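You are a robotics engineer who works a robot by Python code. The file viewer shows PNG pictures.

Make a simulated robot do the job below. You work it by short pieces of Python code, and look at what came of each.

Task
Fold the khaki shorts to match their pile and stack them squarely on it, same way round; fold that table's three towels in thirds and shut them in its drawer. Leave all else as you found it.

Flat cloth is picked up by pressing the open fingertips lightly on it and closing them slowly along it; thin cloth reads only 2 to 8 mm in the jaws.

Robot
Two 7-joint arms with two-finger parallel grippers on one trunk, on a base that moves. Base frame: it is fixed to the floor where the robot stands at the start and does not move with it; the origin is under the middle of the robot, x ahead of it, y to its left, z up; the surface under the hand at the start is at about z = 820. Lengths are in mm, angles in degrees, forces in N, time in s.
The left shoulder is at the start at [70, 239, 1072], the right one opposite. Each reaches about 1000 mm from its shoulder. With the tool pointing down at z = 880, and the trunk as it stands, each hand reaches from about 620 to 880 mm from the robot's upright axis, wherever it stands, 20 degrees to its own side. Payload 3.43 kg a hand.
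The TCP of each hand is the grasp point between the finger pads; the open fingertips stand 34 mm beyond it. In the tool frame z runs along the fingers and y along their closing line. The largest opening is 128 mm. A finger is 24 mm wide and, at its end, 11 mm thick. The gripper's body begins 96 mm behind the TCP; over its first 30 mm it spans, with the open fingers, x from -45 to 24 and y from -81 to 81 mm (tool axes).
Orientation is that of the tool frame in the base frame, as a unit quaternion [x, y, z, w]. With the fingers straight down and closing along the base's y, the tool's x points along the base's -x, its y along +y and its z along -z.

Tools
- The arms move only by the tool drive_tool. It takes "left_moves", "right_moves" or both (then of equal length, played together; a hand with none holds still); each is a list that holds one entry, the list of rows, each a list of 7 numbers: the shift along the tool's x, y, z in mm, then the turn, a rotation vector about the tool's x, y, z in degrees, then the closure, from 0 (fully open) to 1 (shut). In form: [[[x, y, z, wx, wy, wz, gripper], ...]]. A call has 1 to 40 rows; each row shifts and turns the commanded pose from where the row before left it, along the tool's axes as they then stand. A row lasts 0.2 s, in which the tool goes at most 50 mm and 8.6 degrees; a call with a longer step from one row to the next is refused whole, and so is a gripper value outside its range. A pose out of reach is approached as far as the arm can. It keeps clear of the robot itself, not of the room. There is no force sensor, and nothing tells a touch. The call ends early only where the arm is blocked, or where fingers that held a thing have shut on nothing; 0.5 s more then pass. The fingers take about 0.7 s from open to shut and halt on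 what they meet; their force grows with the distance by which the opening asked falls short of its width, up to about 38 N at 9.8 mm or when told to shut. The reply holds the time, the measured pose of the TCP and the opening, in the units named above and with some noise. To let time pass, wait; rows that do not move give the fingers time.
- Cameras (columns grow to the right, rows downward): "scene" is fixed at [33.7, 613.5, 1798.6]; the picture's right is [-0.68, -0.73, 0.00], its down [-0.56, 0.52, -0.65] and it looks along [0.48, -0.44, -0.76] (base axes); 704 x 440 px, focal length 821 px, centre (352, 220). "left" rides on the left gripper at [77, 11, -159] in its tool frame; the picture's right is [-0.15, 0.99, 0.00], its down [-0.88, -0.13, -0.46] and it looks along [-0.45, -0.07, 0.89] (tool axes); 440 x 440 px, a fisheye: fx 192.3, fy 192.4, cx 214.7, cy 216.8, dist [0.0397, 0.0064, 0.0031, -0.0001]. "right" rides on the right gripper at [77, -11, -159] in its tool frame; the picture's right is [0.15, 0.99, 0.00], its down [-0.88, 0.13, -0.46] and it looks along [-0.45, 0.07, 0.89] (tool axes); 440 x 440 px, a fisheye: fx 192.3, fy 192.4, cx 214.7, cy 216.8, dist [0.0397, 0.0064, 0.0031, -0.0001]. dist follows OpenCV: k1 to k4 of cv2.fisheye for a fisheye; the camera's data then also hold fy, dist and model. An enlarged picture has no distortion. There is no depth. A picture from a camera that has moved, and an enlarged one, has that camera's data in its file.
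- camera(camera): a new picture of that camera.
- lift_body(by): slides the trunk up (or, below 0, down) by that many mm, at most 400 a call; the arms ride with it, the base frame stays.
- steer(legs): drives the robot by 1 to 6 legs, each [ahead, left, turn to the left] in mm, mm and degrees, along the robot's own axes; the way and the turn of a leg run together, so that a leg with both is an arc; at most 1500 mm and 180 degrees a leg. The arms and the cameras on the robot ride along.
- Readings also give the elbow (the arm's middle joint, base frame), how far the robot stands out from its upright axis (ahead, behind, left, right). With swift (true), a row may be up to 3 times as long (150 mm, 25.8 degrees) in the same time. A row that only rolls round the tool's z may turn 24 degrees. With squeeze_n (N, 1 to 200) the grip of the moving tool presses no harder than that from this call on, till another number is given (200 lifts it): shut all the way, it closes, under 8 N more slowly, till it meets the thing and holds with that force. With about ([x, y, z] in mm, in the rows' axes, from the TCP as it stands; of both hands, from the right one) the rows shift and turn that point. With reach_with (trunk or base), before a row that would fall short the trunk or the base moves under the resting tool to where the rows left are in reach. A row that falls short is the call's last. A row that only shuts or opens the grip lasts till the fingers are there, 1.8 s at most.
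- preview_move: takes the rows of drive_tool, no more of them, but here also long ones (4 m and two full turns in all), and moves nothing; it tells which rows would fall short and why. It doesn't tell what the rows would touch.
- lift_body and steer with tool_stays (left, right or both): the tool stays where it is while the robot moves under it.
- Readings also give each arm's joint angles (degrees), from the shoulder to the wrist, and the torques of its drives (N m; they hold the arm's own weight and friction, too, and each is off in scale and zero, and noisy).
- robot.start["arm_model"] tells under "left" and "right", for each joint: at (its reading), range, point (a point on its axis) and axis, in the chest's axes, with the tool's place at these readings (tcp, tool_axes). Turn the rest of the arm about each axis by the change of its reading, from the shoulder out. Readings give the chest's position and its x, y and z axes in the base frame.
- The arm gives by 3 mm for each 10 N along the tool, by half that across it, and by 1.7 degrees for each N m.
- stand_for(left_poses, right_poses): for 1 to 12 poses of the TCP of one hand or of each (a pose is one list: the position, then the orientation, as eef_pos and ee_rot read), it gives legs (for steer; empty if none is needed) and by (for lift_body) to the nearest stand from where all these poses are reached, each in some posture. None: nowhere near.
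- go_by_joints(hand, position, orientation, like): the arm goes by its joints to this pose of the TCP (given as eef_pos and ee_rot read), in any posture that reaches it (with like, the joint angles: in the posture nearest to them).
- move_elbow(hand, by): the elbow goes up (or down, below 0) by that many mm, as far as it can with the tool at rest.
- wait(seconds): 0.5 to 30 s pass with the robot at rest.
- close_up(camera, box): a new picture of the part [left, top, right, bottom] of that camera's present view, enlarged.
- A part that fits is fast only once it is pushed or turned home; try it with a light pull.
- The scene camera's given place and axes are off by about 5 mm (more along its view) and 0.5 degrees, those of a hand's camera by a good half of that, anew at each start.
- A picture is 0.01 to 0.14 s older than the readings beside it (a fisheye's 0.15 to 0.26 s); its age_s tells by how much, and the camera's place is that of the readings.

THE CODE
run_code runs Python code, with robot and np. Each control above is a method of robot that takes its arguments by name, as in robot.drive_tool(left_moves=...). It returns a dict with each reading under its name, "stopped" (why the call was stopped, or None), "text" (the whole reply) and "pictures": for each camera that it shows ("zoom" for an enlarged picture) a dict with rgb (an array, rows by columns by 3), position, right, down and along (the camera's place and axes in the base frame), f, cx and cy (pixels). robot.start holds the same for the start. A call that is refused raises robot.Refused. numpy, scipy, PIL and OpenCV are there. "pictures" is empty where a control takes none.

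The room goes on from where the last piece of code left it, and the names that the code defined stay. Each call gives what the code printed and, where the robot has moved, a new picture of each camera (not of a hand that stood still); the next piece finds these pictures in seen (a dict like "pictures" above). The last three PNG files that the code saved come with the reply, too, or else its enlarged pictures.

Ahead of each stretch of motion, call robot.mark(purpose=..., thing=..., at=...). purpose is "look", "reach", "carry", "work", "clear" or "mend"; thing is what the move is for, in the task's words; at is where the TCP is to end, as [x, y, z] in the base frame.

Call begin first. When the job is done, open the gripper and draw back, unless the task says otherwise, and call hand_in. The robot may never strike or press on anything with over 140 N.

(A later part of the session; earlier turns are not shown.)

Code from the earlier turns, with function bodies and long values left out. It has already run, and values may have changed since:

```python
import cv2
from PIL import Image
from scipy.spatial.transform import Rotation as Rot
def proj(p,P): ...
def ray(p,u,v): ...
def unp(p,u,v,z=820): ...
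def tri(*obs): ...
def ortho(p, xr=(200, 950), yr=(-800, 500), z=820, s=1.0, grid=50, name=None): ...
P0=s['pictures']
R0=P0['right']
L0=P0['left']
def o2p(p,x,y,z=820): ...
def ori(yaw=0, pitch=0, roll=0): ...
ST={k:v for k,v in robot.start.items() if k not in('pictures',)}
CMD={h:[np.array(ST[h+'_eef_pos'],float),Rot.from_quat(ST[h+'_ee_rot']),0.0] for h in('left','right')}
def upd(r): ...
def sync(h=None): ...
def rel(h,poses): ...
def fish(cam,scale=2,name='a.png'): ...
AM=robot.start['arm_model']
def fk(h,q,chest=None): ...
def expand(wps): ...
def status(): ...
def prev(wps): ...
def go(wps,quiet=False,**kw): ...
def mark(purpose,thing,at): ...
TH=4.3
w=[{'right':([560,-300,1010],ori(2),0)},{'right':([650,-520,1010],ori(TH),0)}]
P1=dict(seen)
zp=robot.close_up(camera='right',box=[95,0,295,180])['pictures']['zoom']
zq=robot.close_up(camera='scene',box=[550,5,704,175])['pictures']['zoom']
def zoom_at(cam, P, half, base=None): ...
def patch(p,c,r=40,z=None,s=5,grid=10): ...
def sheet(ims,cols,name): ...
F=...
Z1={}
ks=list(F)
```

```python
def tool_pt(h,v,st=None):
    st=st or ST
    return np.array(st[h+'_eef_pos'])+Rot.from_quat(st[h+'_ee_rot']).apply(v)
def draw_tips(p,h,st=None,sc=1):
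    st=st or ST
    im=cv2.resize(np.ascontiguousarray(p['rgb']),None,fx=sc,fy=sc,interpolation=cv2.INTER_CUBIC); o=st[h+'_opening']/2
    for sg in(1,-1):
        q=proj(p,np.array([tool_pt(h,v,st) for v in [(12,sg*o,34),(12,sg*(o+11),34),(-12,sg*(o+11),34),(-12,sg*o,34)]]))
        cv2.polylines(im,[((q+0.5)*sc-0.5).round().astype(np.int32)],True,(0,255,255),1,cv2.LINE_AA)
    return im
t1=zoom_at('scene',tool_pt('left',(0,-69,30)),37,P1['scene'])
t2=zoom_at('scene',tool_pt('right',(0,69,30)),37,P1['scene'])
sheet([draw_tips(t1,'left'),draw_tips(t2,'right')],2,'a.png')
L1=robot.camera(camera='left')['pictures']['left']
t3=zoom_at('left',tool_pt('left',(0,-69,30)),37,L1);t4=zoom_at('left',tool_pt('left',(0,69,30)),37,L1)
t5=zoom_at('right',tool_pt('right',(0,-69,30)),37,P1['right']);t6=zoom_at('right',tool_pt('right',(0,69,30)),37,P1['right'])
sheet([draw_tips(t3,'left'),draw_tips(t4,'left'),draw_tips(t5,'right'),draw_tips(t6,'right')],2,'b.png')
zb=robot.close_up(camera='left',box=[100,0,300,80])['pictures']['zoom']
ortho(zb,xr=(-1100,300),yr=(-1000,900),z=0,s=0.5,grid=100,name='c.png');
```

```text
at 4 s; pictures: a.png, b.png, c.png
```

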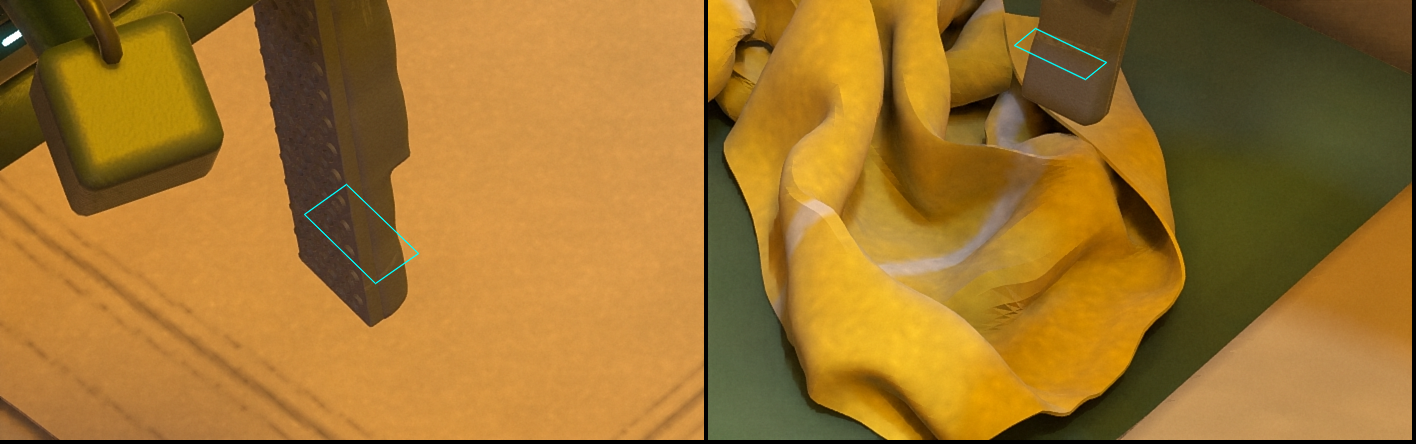

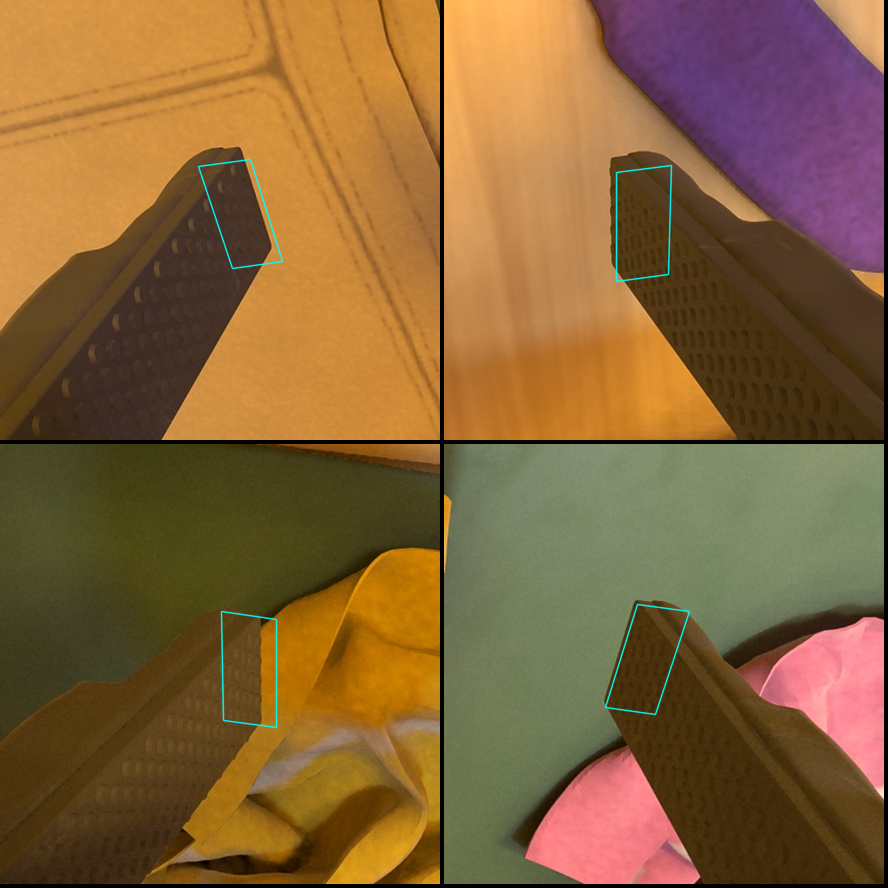

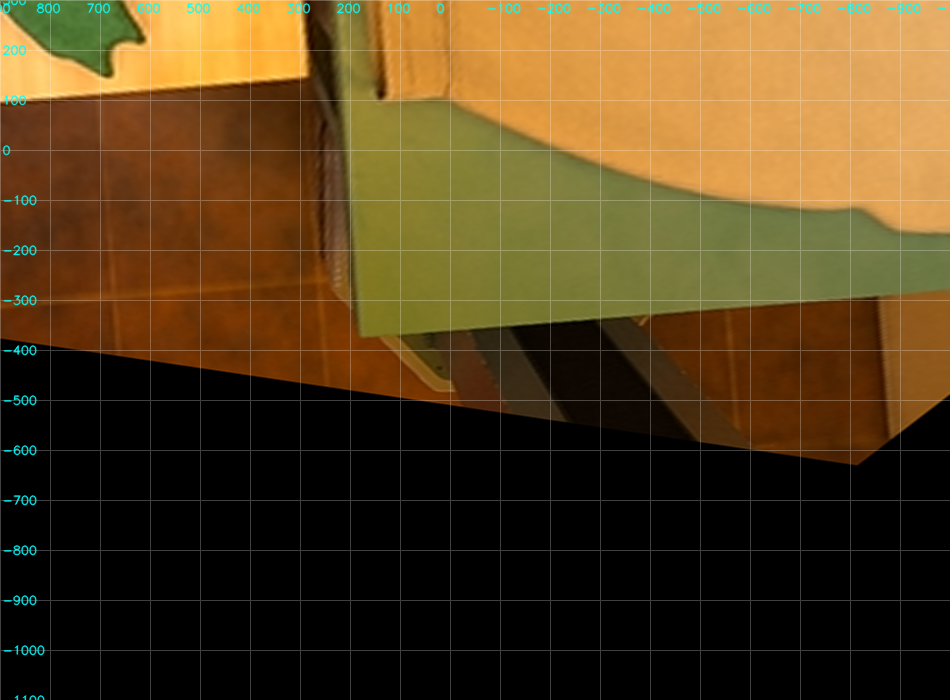

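```python
from scipy.optimize import least_squares
def fixp(p,d):
    q=dict(p); M=np.array([p['right'],p['down'],p['along']]).T
    U,_,Vt=np.linalg.svd(M); M=U@Vt
    q['position']=np.array(p['position'])+M@d[:3]; M2=M@Rot.from_rotvec(np.radians(d[3:6])).as_matrix()
    q['right'],q['down'],q['along']=M2[:,0],M2[:,1],M2[:,2]; return q
KN=[('scene',t1,tool_pt('left',(12,-64,34)),(372,326),3),('scene',t1,tool_pt('left',(-12,-64,34)),(299,257),3),
('scene',t2,tool_pt('right',(0,75,34)),(349,110),8),
('left',t3,tool_pt('left',(12,-64,34)),(241,148),3),('left',t3,tool_pt('left',(-12,-64,34)),(272,248),3),
('left',t4,tool_pt('left',(12,64,34)),(167,158),3),('left',t4,tool_pt('left',(-12,64,34)),(167,263),3),
('right',t5,tool_pt('right',(12,-64,34)),(261,174),3),('right',t5,tool_pt('right',(-12,-64,34)),(261,278),3),
('right',t6,tool_pt('right',(12,64,34)),(191,157),3),('right',t6,tool_pt('right',(-12,64,34)),(160,259),3)]
S1=P1['scene'];R1=P1['right']
FE={'crotch':[('scene',S1,581,57,822,1),('right',R1,589,41,822,1.5),('right',R0,591,42,820,2),('left',L0,587,45,820,2.5)],
'hemNI':[('scene',S1,561.5,-131,822,1.5),('right',R1,570,-147,822,1),('right',R0,572,-150,820,2),('left',L0,568,-149,820,3)],
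'hemFI':[('scene',S1,626.5,-126,822,1),('right',R1,636.5,-142,822,1),('left',L0,636,-143,820,3)],
'hemNO':[('scene',S1,280,-155,822,1.5),('right',R1,283,-161,822,2),('right',R0,286,-173,820,3)],
'pileFL':[('scene',S1,605,-449,845,1),('right',R1,616,-466,845,1.5)],
'pileFR':[('scene',S1,626,-699,845,1.5),('right',R1,643,-725,845,1)],
'seam':[('scene',S1,569,281,820,1.5),('right',R0,571,277,820,3),('left',L0,571,271,820,1.5)]}
cams=['scene','left','right']
def ba(x):
    D={c:x[6*i:6*i+6] for i,c in enumerate(cams)}; res=[]
    res+=list(D['scene']/np.array([5,5,8,.5,.5,.5]))
    for c in cams[1:]: res+=list(D[c]/np.array([2.5,2.5,3,.3,.3,.3]))
    for c,p,X,uv,sg in KN: res+=list((proj(fixp(p,D[c]),X)-uv)/sg)
    for j,(k,obs) in enumerate(FE.items()):
        X=x[18+3*j:21+3*j]
        for c,p,a,b,z,sg in obs:
            u,v=proj(p,[a,b,z]); res+=list((unp(fixp(p,D[c]),u,v,X[2])-X)[:2]/sg)
    return np.array(res)
x0=np.concatenate([np.zeros(18)]+[o[1][2:5] for o in FE.values()])
sol=least_squares(ba,x0); CORR={c:sol.x[6*i:6*i+6] for i,c in enumerate(cams)}
print({c:v.round(2) for c,v in CORR.items()},sol.cost)
for j,k in enumerate(FE): print(k,sol.x[18+3*j:21+3*j].round(1))
print(sol.fun.round(1))
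def fx(p,c): return fixp(p,CORR[c])
def cam(c): return fx(robot.camera(camera=c)['pictures'][c],c)
def zm(c,P,half=37): return fx(zoom_at(c,P,half),c)
ortho(fx(S1,'scene'),yr=(-800,550),z=822,name='a.png');
```

```text
{'scene': array([-1.13, -4.24,  1.87,  0.3 ,  0.07, -0.36]), 'left': array([ 0.88,  2.03,  1.15, -0.21,  0.14,  0.08]), 'right': array([ 1.58, -0.32,  3.35, -0.2 ,  0.01,  0.11])} 10.393404694690105
crotch [592.3  44.9 819. ]
hemNI [ 572.7 -145.5  820.4]
hemFI [ 639.3 -139.8  820. ]
hemNO [ 289.5 -166.2  825.1]
pileFL [ 618.  -464.4  846.6]
pileFR [ 643.7 -721.2  844.6]
seam [574.4 273.3 822.6]
[-0.2 -0.8  0.2  0.6  0.1 -0.7  0.4  0.8  0.4 -0.7  0.5  0.3  0.6 -0.1
  1.1 -0.7  0.   0.4 -0.5 -0.   0.  -0.4 -0.3  0.  -0.2 -1.1  0.4  0.2
 -0.2 -0.3  0.1  1.3  0.3 -1.2  0.4  0.9 -0.2 -0.5 -0.6  0.6  0.3  0.1
 -0.2  0.2  0.  -0.7 -0.5  0.4  0.6  0.6 -0.   0.1 -0.4 -1.  -0.4 -0.
  0.1  0.1 -0.1 -0.1  0.1 -0.3 -0.6 -0.1  0.7  0.6  0.1 -0.6  0.3  0.1
 -0.4 -0.1 -0.5 -0.3  0.3  0.2  0.8  0.  -1.3  0.1 -0.1 -0.1]
at 4 s; pictures: a.png
```

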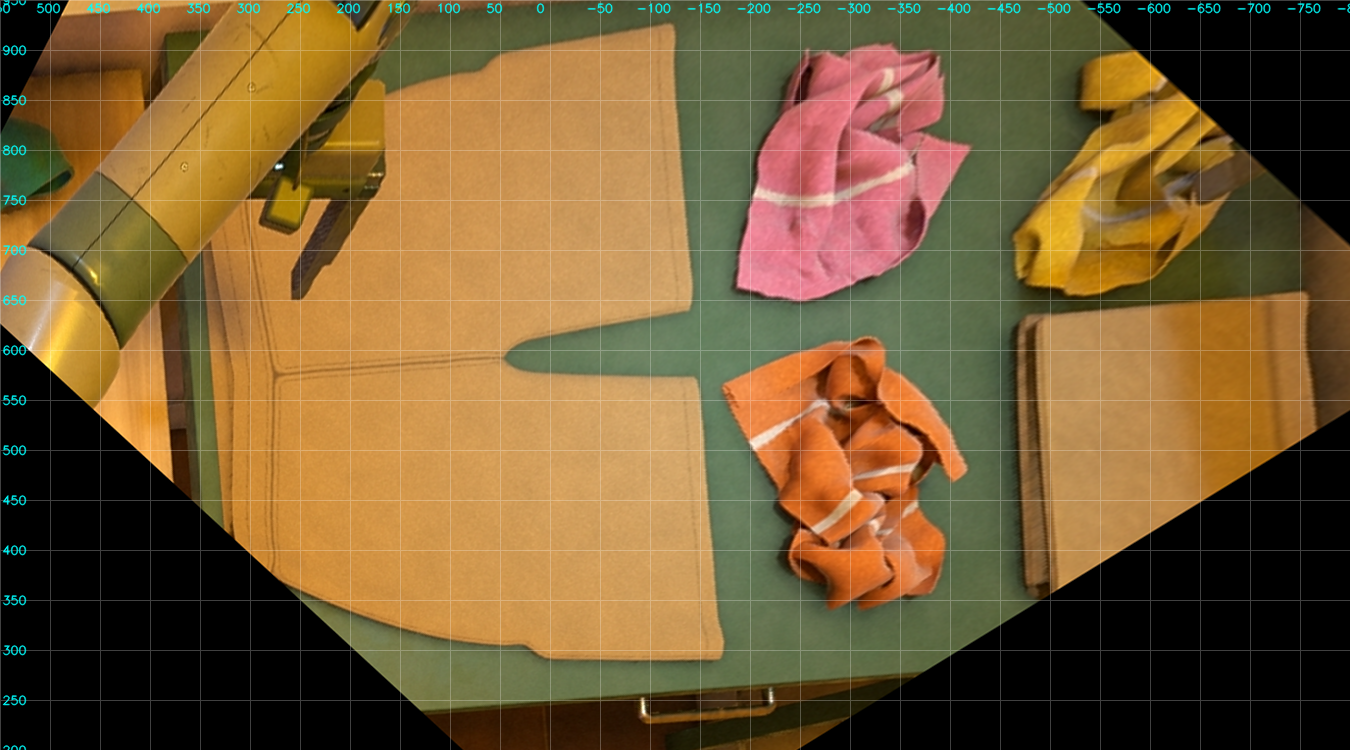

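```python
TH=4.4; O=np.array([592.,45.,0]); U=np.array([np.cos(np.radians(TH)),np.sin(np.radians(TH)),0]); V=np.array([-U[1],U[0],0]); ZT=819.
def T(u,v,z=0): return O+U*u+V*v+np.array([0,0,ZT+z])
def iT(P):
    d=np.array(P,float)-O; return np.array([d@U,d@V,d[2]-ZT]).round(1)
def G(mm): return 1-mm/128
def tp(u,v,h,yaw=0,pitch=0,roll=0,op=None):
    # pose with the lowest fingertip edge h above the table and the tip centre at (u,v)
    R=ori(yaw+TH,pitch,roll); tip=T(u,v,h+12*abs(np.sin(np.radians(pitch))))
    return (tip-R.apply([0,0,34]),R,None if op is None else G(op))
def tip(h): return iT(tool_pt(h,(0,0,34)))
def ik(h,pos,R,base=None,dz=0,q0=None):
    if base is None: base=ST['robot x, y, heading']
    Rb=Rot.from_euler('z',base[2],degrees=True); c=np.array([base[0]+1.5,base[1]+3,ST['chest position'][2]+dz])
    pl=Rb.inv().apply(np.array(pos)-c)+np.array([-3,0,5]); Rl=(Rb.inv()*R).as_matrix()
    q0=np.array(ST[h+'_joint angles'] if q0 is None else q0,float); rg=np.array(AM[h]['range'])
    def f(q):
        t,Rt,_,_=fk(h,q); return np.concatenate([t-pl,Rot.from_matrix(Rt@Rl.T).as_rotvec()*300,(q-q0)*0.01])
    s=least_squares(f,np.clip(q0,rg[:,0]+2.1,rg[:,1]-2.1),bounds=(rg[:,0]+2,rg[:,1]-2))
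    pts=fk(h,s.x)[2]; return s.x.round(),round(np.linalg.norm(s.fun[:6]),1),(Rb.apply(pts[3])+c).round(),round(np.linalg.norm(pts[5]-pts[1]))
def orthoT(p,ur,vr,z=2,s=1.0,grid=50,name=None):
    # table-frame top view: up = +u, left = +v
    q=dict(p); M=np.array([U,V,[0,0,1]])
    q['position']=M@(np.array(p['position'])-O)-np.array([0,0,ZT])
    for k in('right','down','along'): q[k]=M@np.array(p[k])
    return ortho(q,xr=ur,yr=vr,z=z,s=s,grid=grid,name=name)
def unT(p,u,v,z=2): return iT(unp(p,u,v,ZT+z))
def triT(*obs):
    # obs: (picture,u,v,z) as read in a table-frame top view
    X,res=tri(*[(p,*proj(p,T(a,b,z))) for p,a,b,z in obs]); return iT(X),res
for base in [(70,-80,4.4),(90,-100,4.4)]:
    print(base)
    print(ik('right',*tp(295,-175,0,25,15)[:2],base)); print(ik('left',*tp(188,260,0,-70,-15)[:2],base))
    print(ik('right',*tp(100,-175,250,70,10)[:2],base)); print(ik('left',*tp(70,260,150,-85,-10)[:2],base))
for base in [(-130,-100,4.4),(-200,-100,4.4)]:
    print(base)
    print(ik('right',*tp(-100,-175,250,110,0)[:2],base)); print(ik('left',*tp(-100,260,140,-95,0)[:2],base))
    print(ik('right',*tp(-295,-175,10,150,0)[:2],base)); print(ik('left',*tp(-188,260,10,-110,0)[:2],base))
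orthoT(fx(S1,'scene'),(-400,400),(-850,400),name='a.png');
orthoT(fx(L1,'left'),(-300,250),(50,400),s=2,name='b.png');
```

```text
(70, -80, 4.4)
(array([ 90.,  16., -88.,  58.,  84., -78.,  18.]), np.float64(0.0), array([ 582., -365., 1075.]), 701)
(array([ 102.,   31., -112.,   68.,   97.,  -92.,  -36.]), np.float64(0.0), array([ 479.,  389., 1140.]), 673)
(array([ 108.,   26.,  -77.,   84.,  107., -103.,   -6.]), np.float64(0.0), array([ 543., -440., 1205.]), 616)
(array([ 116.,   46., -103.,   96.,  103., -102.,  -37.]), np.float64(0.0), array([ 385.,  475., 1208.]), 563)
(90, -100, 4.4)
(array([ 90.,  16., -87.,  63.,  83., -79.,  23.]), np.float64(0.0), array([ 602., -385., 1074.]), 687)
(array([ 103.,   35., -112.,   73.,   96.,  -92.,  -35.]), np.float64(0.0), array([ 482.,  394., 1143.]), 656)
(array([ 109.,   25.,  -76.,   87.,  107., -102.,   -2.]), np.float64(0.0), array([ 565., -452., 1208.]), 604)
(array([ 117.,   50., -104.,  100.,  102., -103.,  -38.]), np.float64(0.0), array([ 384.,  473., 1204.]), 548)
(-130, -100, 4.4)
(array([ 108.,   19.,  -77.,   77.,  104., -112.,  -47.]), np.float64(0.0), array([ 354., -411., 1211.]), 641)
(array([ 112.,   49., -100.,   89.,  105.,  -97.,  -55.]), np.float64(0.0), array([ 181.,  467., 1185.]), 593)
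(array([ 91.,  30., -86., 129.,  94., -93., -51.]), np.float64(0.0), array([ 356., -486., 1083.]), 397)
(array([ 107.,   59., -108.,  112.,   97.,  -84.,  -58.]), np.float64(0.0), array([ 131.,  514., 1136.]), 486)
(-200, -100, 4.4)
(array([ 109.,   13.,  -81.,   58.,   99., -111.,  -62.]), np.float64(0.0), array([ 289., -366., 1216.]), 702)
(array([ 110.,   40., -101.,   72.,  104.,  -97.,  -63.]), np.float64(0.0), array([ 159.,  421., 1186.]), 659)
(array([ 91.,  30., -86., 117.,  93., -93., -63.]), np.float64(0.0), array([ 285., -489., 1082.]), 460)
(array([ 104.,   52., -106.,   99.,   98.,  -84.,  -65.]), np.float64(0.0), array([ 106.,  484., 1135.]), 553)
at 4 s; pictures: a.png, b.png
```

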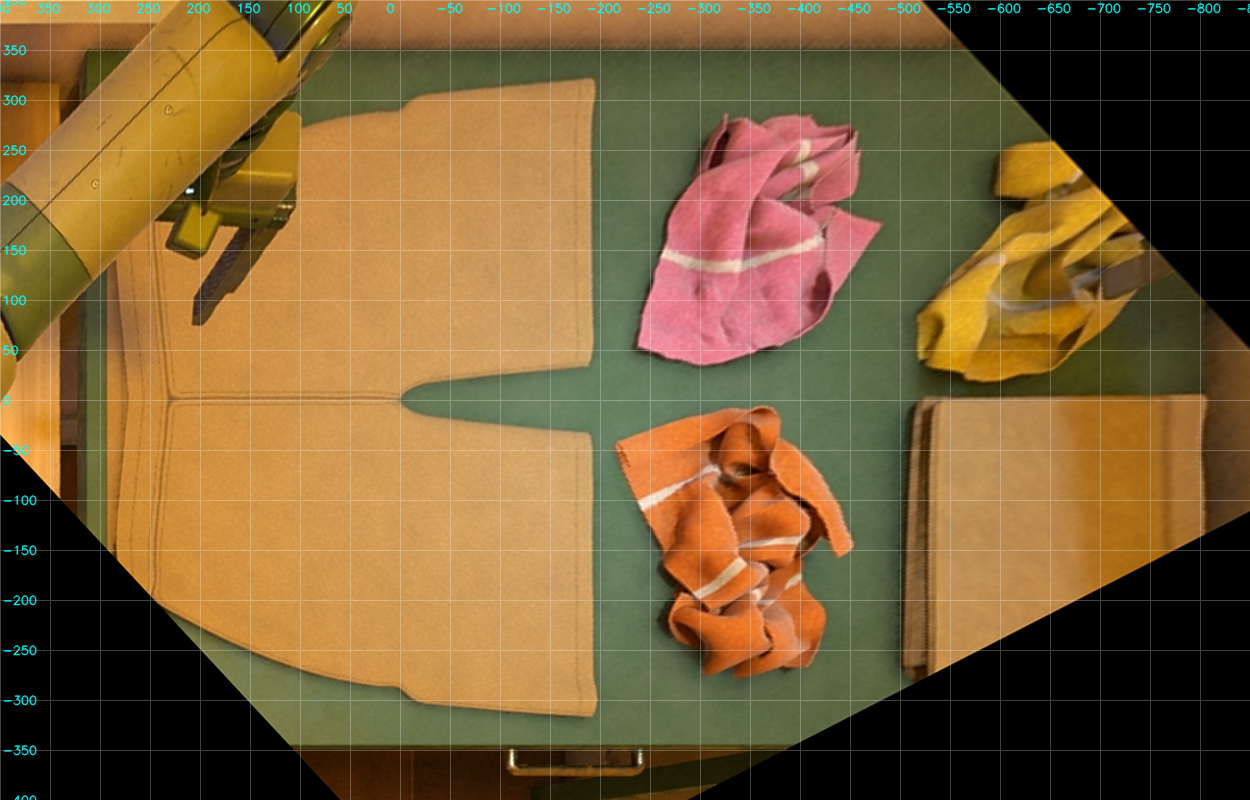

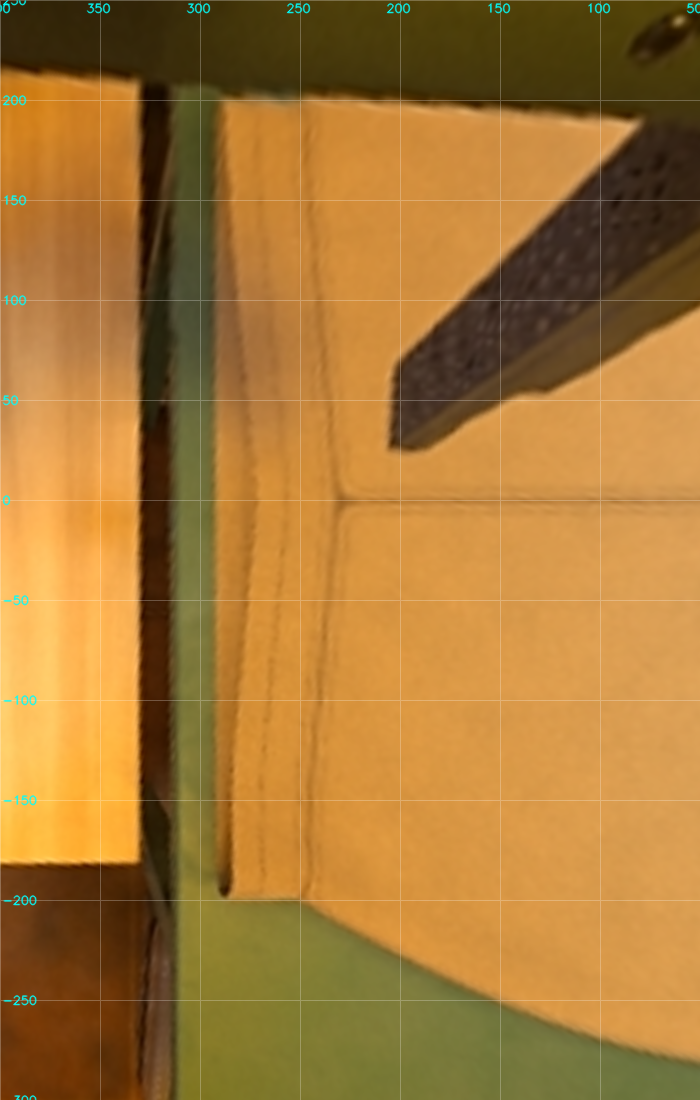

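```python
def steer_to(x,y,hd,**kw):
    bx,by,bh=ST['robot x, y, heading']; c,s_=np.cos(np.radians(bh)),np.sin(np.radians(bh)); dx,dy=x-bx,y-by
    a,l,t=c*dx+s_*dy,-s_*dx+c*dy,np.radians(hd-bh)
    if abs(t)>1e-4:
        M=np.array([[np.sin(t),-(1-np.cos(t))],[1-np.cos(t),np.sin(t)]])/t; a,l=np.linalg.solve(M,[a,l])
    r=robot.steer(legs=[[float(a),float(l),float(np.degrees(t))]],**kw); upd(r); sync()
    if r['stopped']: print('STOPPED',r['stopped'],r['text'])
    status(); return r
w=[{'left':([570,295,990],ori(-35,-7),G(90)),'right':([700,-330,1005],ori(12,10),G(90))},
   {'left':([630,245,945],ori(-75,-15),G(56)),'right':([775,-120,950],ori(25,20),G(56))}]
if prev(w):
    mark('reach','khaki shorts',[860,-148,950]); go(w)
    r=steer_to(80,-90,4.4); print(r['text'])
```

```text
11 rows: every row is in reach
left [630.1, 244.4, 945.2] err [ 0.1 -0.6  0.2] 0.1 open 56.0 elbow [427.0, 447.0, 1188.0] q [109.3, 33.2, -104.0, 91.9, 101.0, -100.6, -19.2]
right [774.5, -120.9, 951.1] err [-0.5 -0.9  1.1] 0.1 open 56.0 elbow [466.0, -398.0, 1126.0] q [97.5, 26.0, -86.3, 77.4, 85.8, -80.3, 27.2]
chest [5.2, 0.2, 1071.1] base [2.6, -3.1, 0.1] t 7.0
left [686.6, 205.5, 945.4] err [0. 0. 0.] 0.0 open 56.0 elbow [469.0, 392.0, 1189.0] q [109.3, 33.2, -104.0, 91.9, 101.0, -100.6, -19.1]
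right [858.3, -148.3, 951.4] err [0. 0. 0.] 0.0 open 56.0 elbow [572.0, -448.0, 1125.0] q [97.5, 26.0, -86.3, 77.5, 85.8, -80.3, 27.2]
chest [82.2, -85.5, 1071.1] base [78.8, -87.0, 4.7] t 8.9
clock: 8.9
left_eef_pos: [686.6, 205.5, 945.4]
left_ee_rot: [0.574, 0.809, 0.075, -0.107]
left_opening: 56.0
left_joint angles: [109.3, 33.2, -104.0, 91.9, 101.0, -100.6, -19.1]
left_joint torques: [25.22, -1.83, 10.05, -2.73, -0.22, -0.18, 0.15]
left_elbow: [469.0, 392.0, 1189.0]
right_eef_pos: [858.3, -148.3, 951.4]
right_ee_rot: [-0.249, 0.953, 0.044, 0.167]
right_opening: 56.0
right_joint angles: [97.5, 26.0, -86.3, 77.5, 85.8, -80.3, 27.2]
right_joint torques: [41.17, -2.18, 14.7, -0.77, -0.25, 0.45, -0.14]
right_elbow: [572.0, -448.0, 1125.0]
trunk travel left (down, up): [-552.0, 388.0]
robot x, y, heading: [78.8, -87.0, 4.7]
stands out: [810.0, 300.0, 530.0, 470.0]
chest position: [82.2, -85.5, 1071.1]
chest axes: [[0.9971, 0.0762, -0.0046], [-0.0762, 0.9971, -0.0004], [0.0046, 0.0007, 1.0]]
at 9 s; pictures: scene, right, left
```

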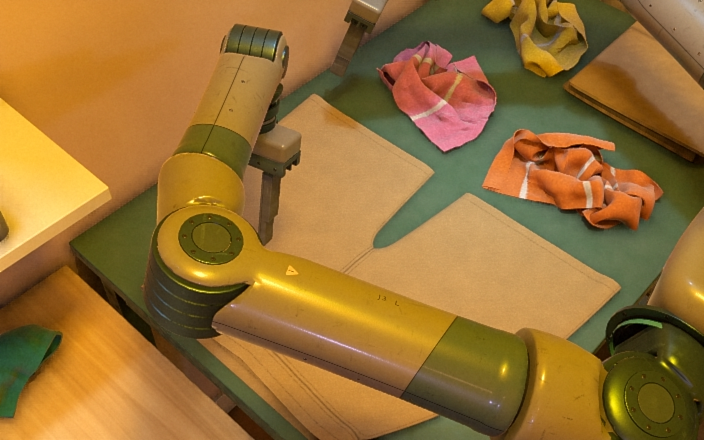

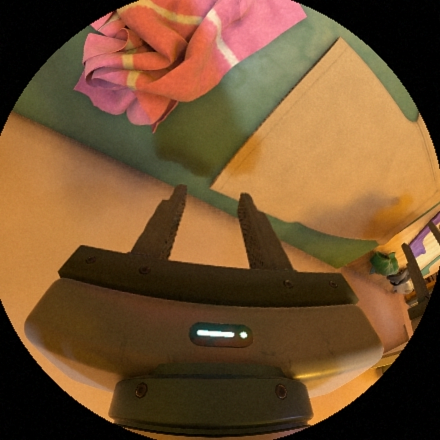

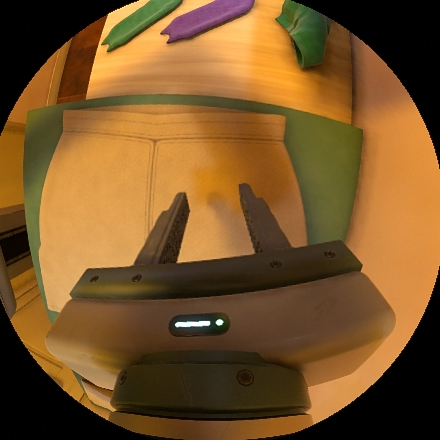

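```python
def patchT(p,u,v,z=2,r=50,s=4.5,grid=10):
    u0=int(round(u/10)*10); v0=int(round(v/10)*10)
    return orthoT(p,(u0-r,u0+r),(v0-r,v0+r),z=z,s=s,grid=grid)
a=zm('left',T(190,270),45); b=zm('right',T(310,-180),45); c=zm('scene',T(310,-180),37)
sheet([patchT(a,190,270),patchT(b,310,-180),patchT(c,310,-180)],3,'a.png')
Lc=fx(seen['left'],'left'); orthoT(Lc,(-350,400),(0,400),s=1.2,name='b.png')
print(tip('left'),tip('right'))
sc2=fx(seen['scene'],'scene'); print('shelf',iT(unp(sc2,108,188,1128)),iT(unp(sc2,0,100,1128)))
```

```text
[104.3 161.3  93.6] [ 261.2 -208.3  100.4]
shelf [114.7 330.1 309. ] [333.9 331.7 309. ]
at 9 s; pictures: a.png, b.png
```

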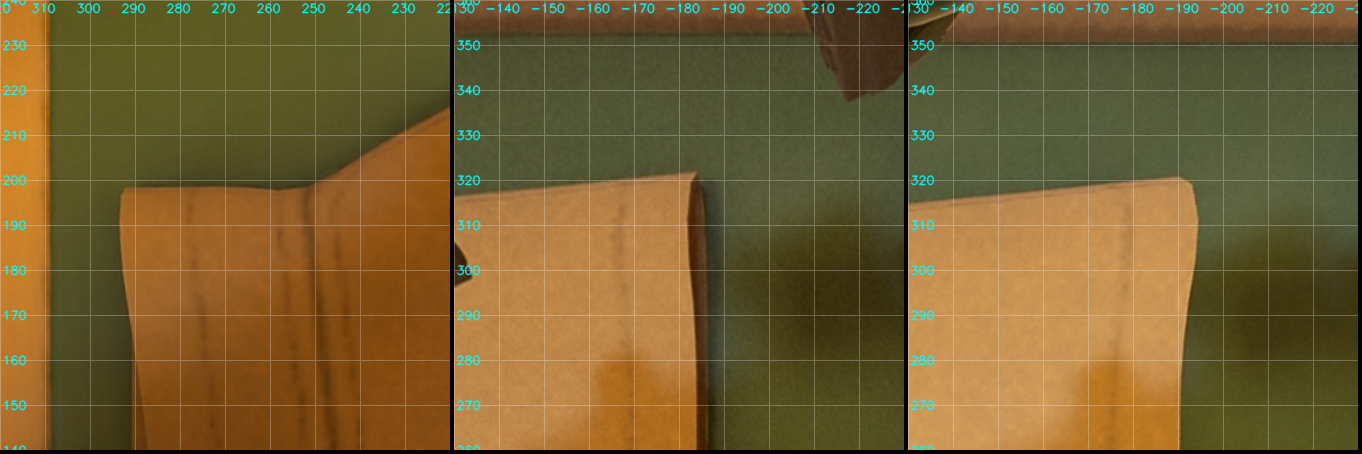

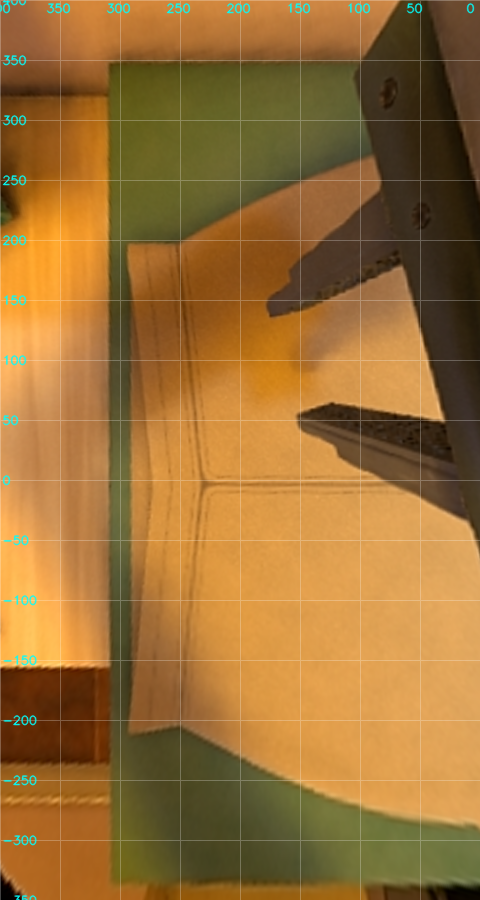

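```python
def tq():
    return {h:np.array(ST[h+'_joint torques']) for h in('left','right')}
w=[{'left':tp(184,262,40,-77,-15,op=56),'right':tp(297,-178,40,25,20,op=56)},
   {'left':tp(190,270,6,-77,-15),'right':tp(307,-173,6,25,20),'v':20}]
if prev(w):
    mark('reach','khaki shorts',w[-1]['right'][0]); go(w); print(tip('left'),tip('right'),tq())
    a=zm('left',tool_pt('left',(0,0,34)),55); b=zm('right',tool_pt('right',(0,0,34)),55)
    sheet([a['rgb'],b['rgb']],2,'a.png')
```

```text
6 rows: every row is in reach
left [762.9, 319.6, 862.1] err [-0.5 -0.8  1.2] 0.3 open 56.0 elbow [474.0, 406.0, 1132.0] q [100.9, 35.2, -107.2, 72.9, 91.9, -93.7, -40.9]
right [901.5, -109.0, 860.9] err [ 0.3  0.6 -0.2] 0.2 open 56.0 elbow [589.0, -390.0, 1074.0] q [90.0, 18.2, -87.4, 64.9, 81.2, -73.7, 22.6]
chest [82.7, -85.2, 1071.5] base [78.7, -87.0, 4.7] t 11.3
[189.3 269.3  10.3] [ 307.3 -172.4    9.9] {'left': array([27.82, -1.32,  9.38, -2.15, -0.16, -0.41,  0.31]), 'right': array([43.77, -0.86, 14.82, -0.54, -0.05,  0.22, -0.19])}
at 11 s; pictures: scene, right, left, a.png
```

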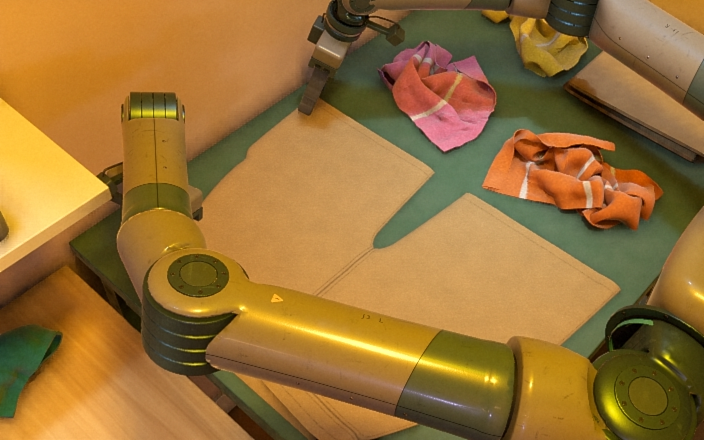

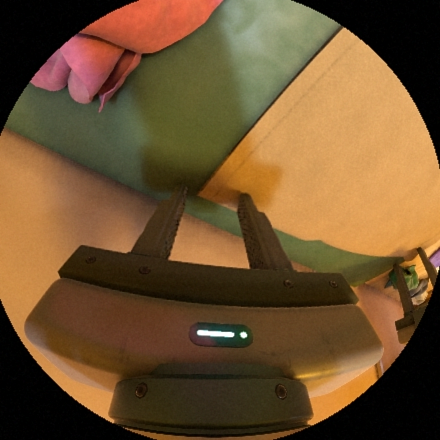

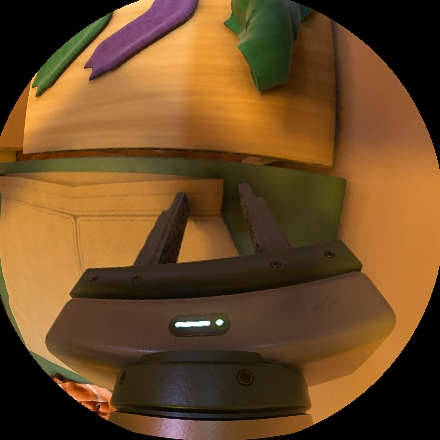

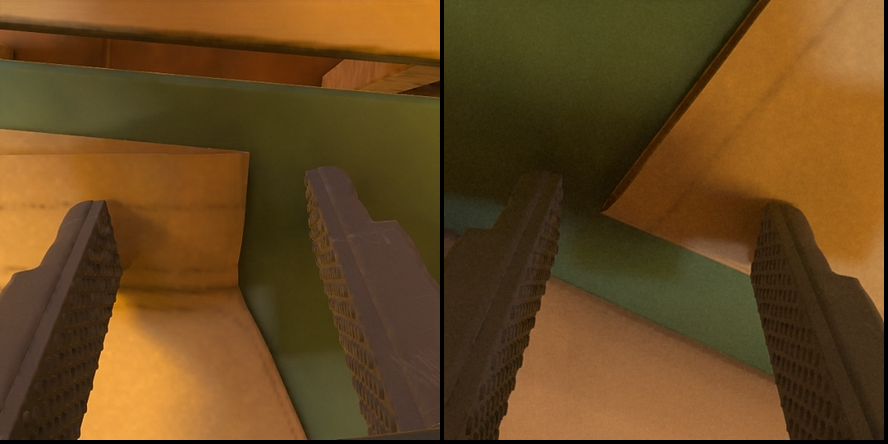

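```python
t0=tq()
go([{'left':tp(190,270,-2.5,-77,-15),'right':tp(307,-173,-1.5,25,20),'v':5}]); t1_=tq(); print(tip('left'),tip('right'),{h:(t1_[h]-t0[h]).round(1) for h in t0})
a=zm('left',tool_pt('left',(0,0,34)),55); b=zm('right',tool_pt('right',(0,0,34)),55)
sheet([a['rgb'],b['rgb']],2,'a.png')
```

```text
left [762.7, 319.9, 857.7] err [-0.7 -0.5  5.3] 0.4 open 55.7 elbow [475.0, 405.0, 1129.0] q [100.3, 35.0, -107.1, 72.3, 91.7, -93.5, -41.2]
right [901.2, -109.2, 858.0] err [-0.   0.4  4.4] 0.4 open 56.0 elbow [589.0, -391.0, 1070.0] q [89.5, 18.3, -87.2, 64.8, 81.0, -73.1, 22.6]
chest [81.2, -85.6, 1071.9] base [78.8, -87.0, 4.7] t 12.1
[189.1 269.6   5.9] [ 307.  -172.4    7.1] {'left': array([-5.7, -1.4, -1.4,  0.5,  0.5,  0.5, -0.1]), 'right': array([-9. , -1. , -5.1,  0.7,  0.2, -0.2,  0.1])}
at 12 s; pictures: scene, left, a.png
```

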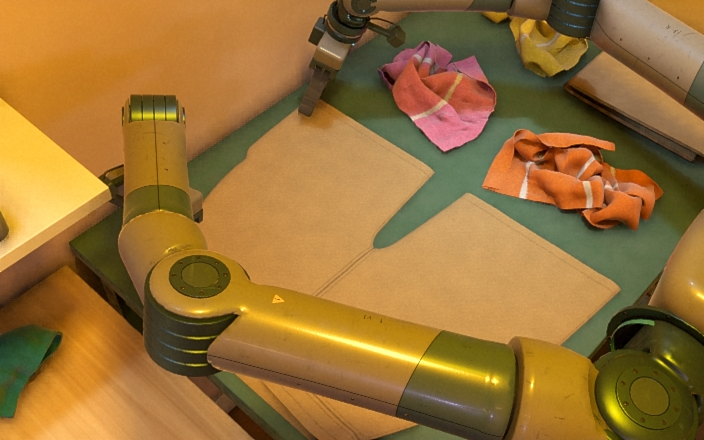

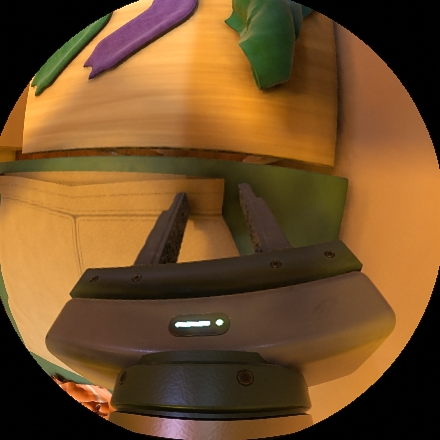

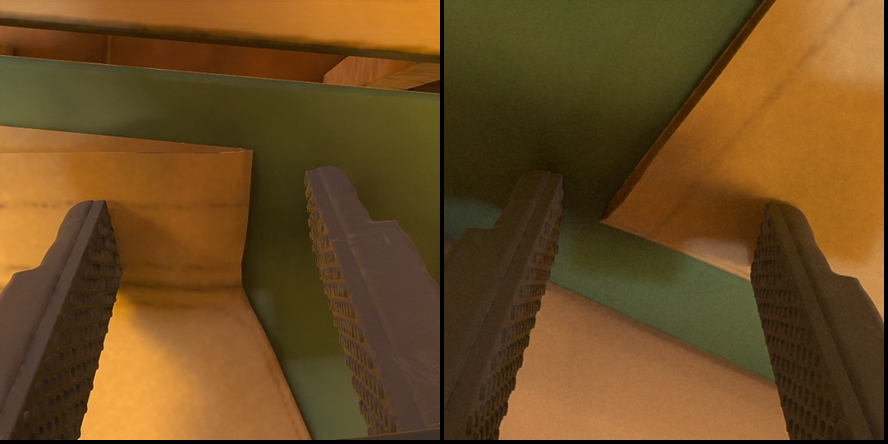

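```python
def yax(yaw): return np.array([-np.sin(np.radians(yaw)),np.cos(np.radians(yaw))])
gl=np.array([190,270])-22*yax(-77); gr=np.array([307,-173])+22*yax(25); print(gl,gr)
mark('work','khaki shorts',tp(*gr,0,25,20)[0])
go([{'left':tp(*gl,0,-77,-15,op=0),'right':tp(*gr,0.5,25,20,op=0),'n':10},{'n':2,'left':(None,None,None)}])
def tipviews(name='a.png',half=55,hands=('left','right')):
    sheet([zm(h,tool_pt(h,(0,0,34)),half)['rgb'] for h in hands],2,name)
tipviews()
```

```text
[168.56385857 265.0510768 ] [ 297.70239824 -153.06122869]
left [741.8, 313.0, 858.2] err [-0.6 -0.8  3.3] 0.3 open 4.3 elbow [463.0, 421.0, 1131.0] q [101.0, 37.6, -106.7, 79.2, 91.3, -93.6, -37.0]
right [891.1, -90.1, 858.3] err [0.7 0.4 2.7] 0.3 open 6.4 elbow [590.0, -383.0, 1075.0] q [90.3, 17.2, -88.5, 66.6, 80.9, -72.9, 25.7]
chest [81.9, -85.4, 1071.4] base [78.7, -87.0, 4.7] t 14.5
at 15 s; pictures: scene, right, left, a.png
```

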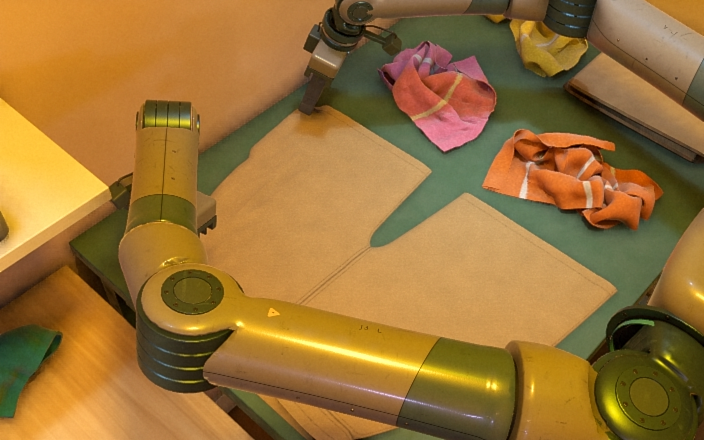

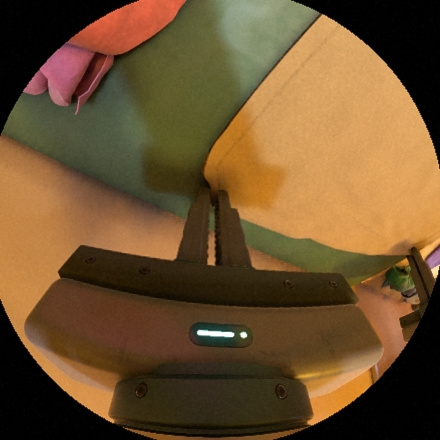

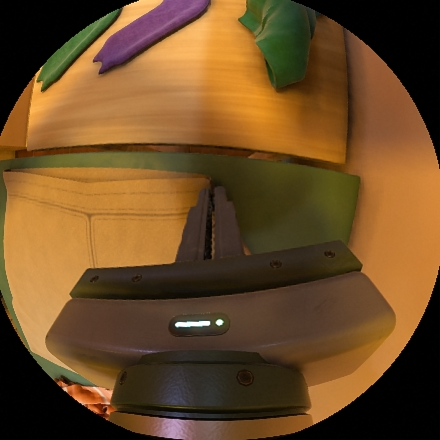

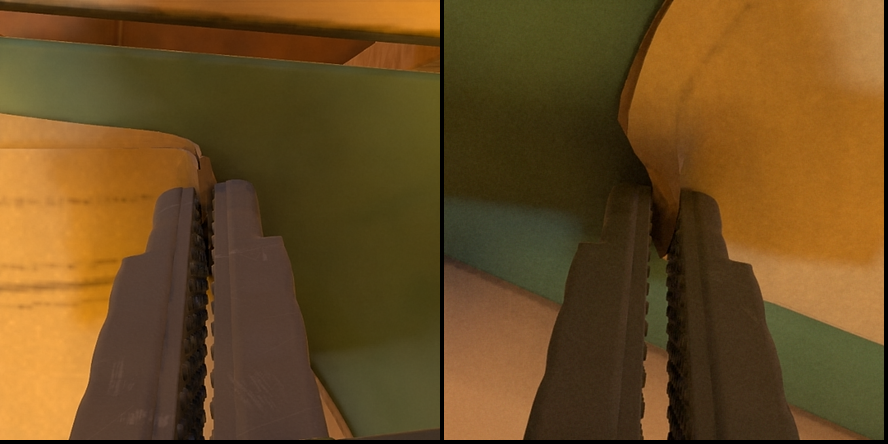

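```python
ZT=820.
orthoT(fx(seen['scene'],'scene'),(-400,400),(-400,400),name='a.png');
orthoT(fx(seen['left'],'left'),(-300,300),(0,400),s=1.5,name='b.png');
tipviews('c.png',37)
```

```text
at 15 s; pictures: a.png, b.png, c.png
```

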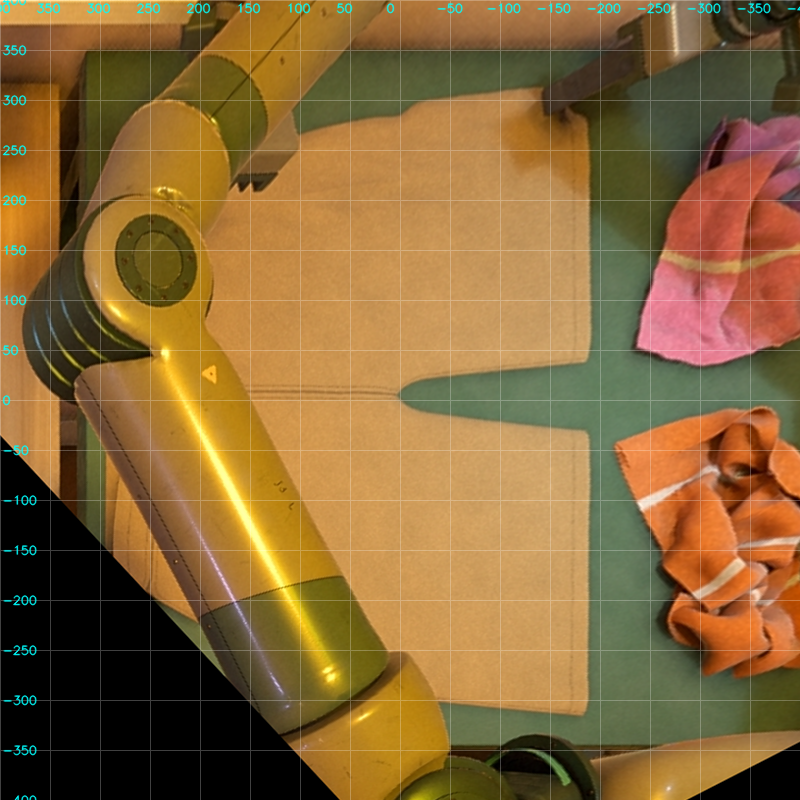

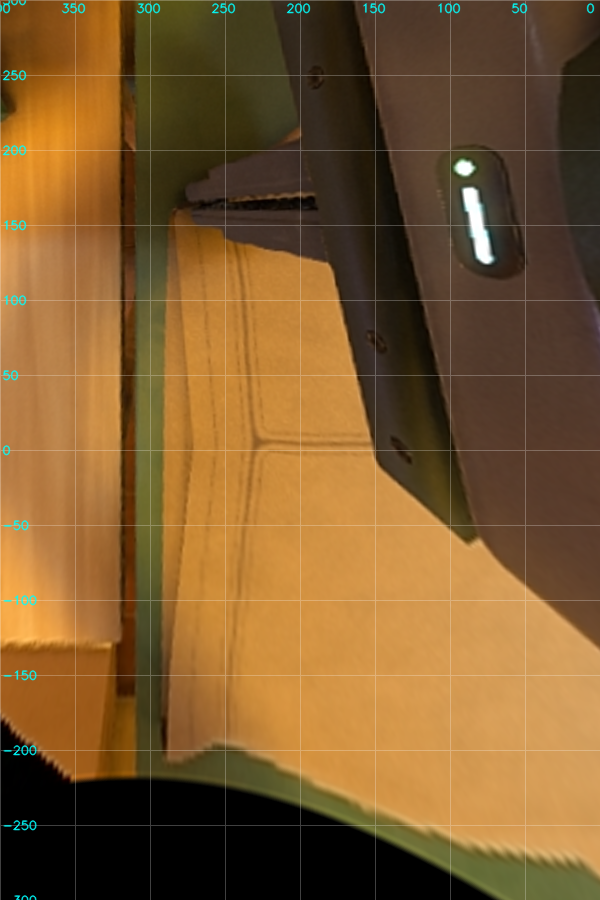

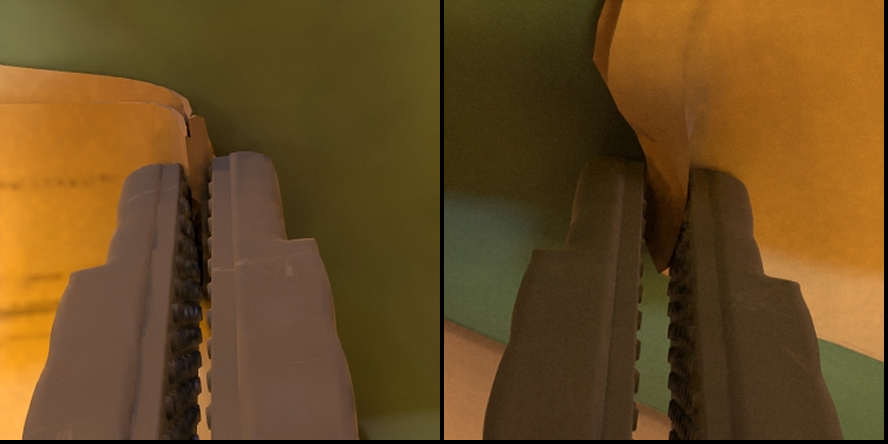

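```python
w=[{'left':tp(160,264,35,-78,-15),'right':tp(280,-152,62,35,20),'v':25},
   {'left':tp(134,263,82,-82,-13),'right':tp(228,-150,158,55,15),'v':35},
   {'left':tp(104,262,116,-88,-10),'right':tp(104,-148,258,85,8),'v':40}]
if prev(w):
    mark('work','khaki shorts',w[-1]['right'][0]); go(w)
```

```text
11 rows: every row is in reach
left [675.1, 308.4, 972.2] err [-1.2  0.1  0.6] 0.1 open 4.1 elbow [405.0, 468.0, 1182.0] q [111.7, 46.4, -102.0, 94.1, 98.0, -100.3, -42.2]
right [706.9, -98.4, 1112.6] err [-0.1  0.9 -0.7] 0.1 open 3.5 elbow [557.0, -411.0, 1221.0] q [110.6, 20.7, -79.0, 79.7, 109.5, -103.0, -20.2]
chest [81.8, -84.9, 1070.2] base [78.7, -87.0, 4.7] t 17.3
at 17 s; pictures: scene, right, left
```

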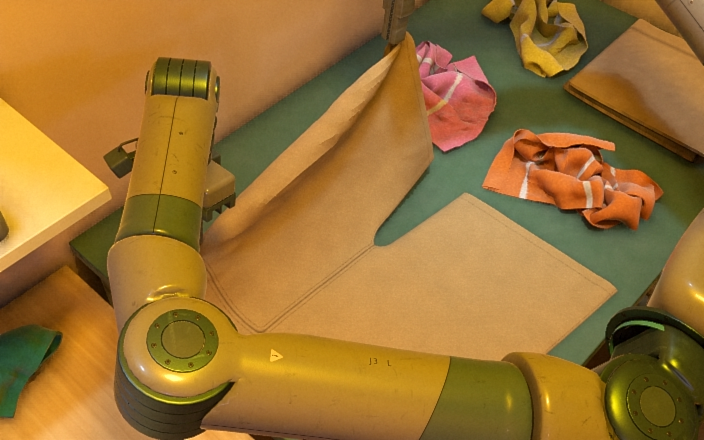

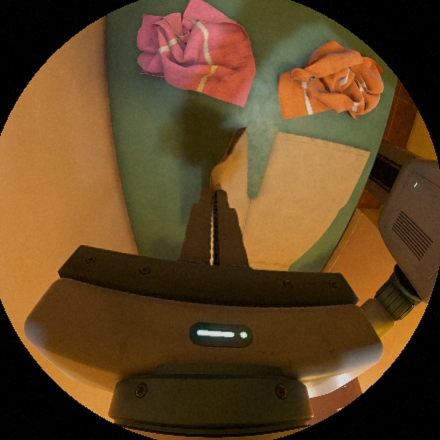

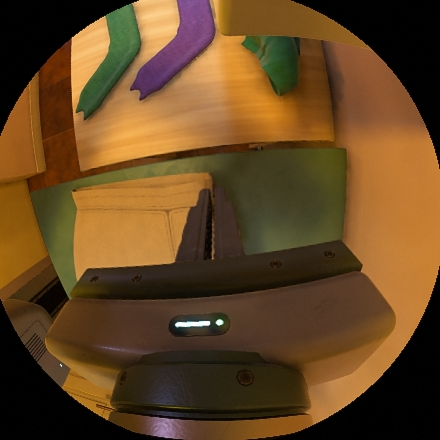

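```python
status()
bx,by,bh=ST['robot x, y, heading']
mark('work','khaki shorts',CMD['right'][0]-200*U)
r=steer_to(bx-200*U[0],by-200*U[1],bh); print(tip('left'),tip('right'))
orthoT(cam('scene'),(-400,400),(-400,400),name='a.png');
```

```text
left [675.1, 308.4, 972.2] err [-1.2  0.1  0.6] 0.1 open 4.1 elbow [405.0, 468.0, 1182.0] q [111.7, 46.4, -102.0, 94.1, 98.0, -100.3, -42.2]
right [706.9, -98.4, 1112.6] err [-0.1  0.9 -0.7] 0.1 open 3.5 elbow [557.0, -411.0, 1221.0] q [110.6, 20.7, -79.0, 79.7, 109.5, -103.0, -20.2]
chest [81.8, -84.9, 1070.2] base [78.7, -87.0, 4.7] t 17.3
left [480.6, 293.3, 971.5] err [0. 0. 0.] 0.0 open 4.1 elbow [210.0, 453.0, 1182.0] q [111.6, 46.4, -101.9, 94.0, 98.1, -100.3, -42.2]
right [512.0, -113.6, 1112.3] err [0. 0. 0.] 0.0 open 3.5 elbow [361.0, -426.0, 1221.0] q [110.6, 20.7, -79.0, 79.7, 109.4, -103.0, -20.3]
chest [-113.3, -99.1, 1070.2] base [-117.4, -95.3, 4.4] t 19.7
[-92.3 262.  118. ] [ -91.5 -147.2  258.6]
at 20 s; pictures: scene, right, left, a.png
```

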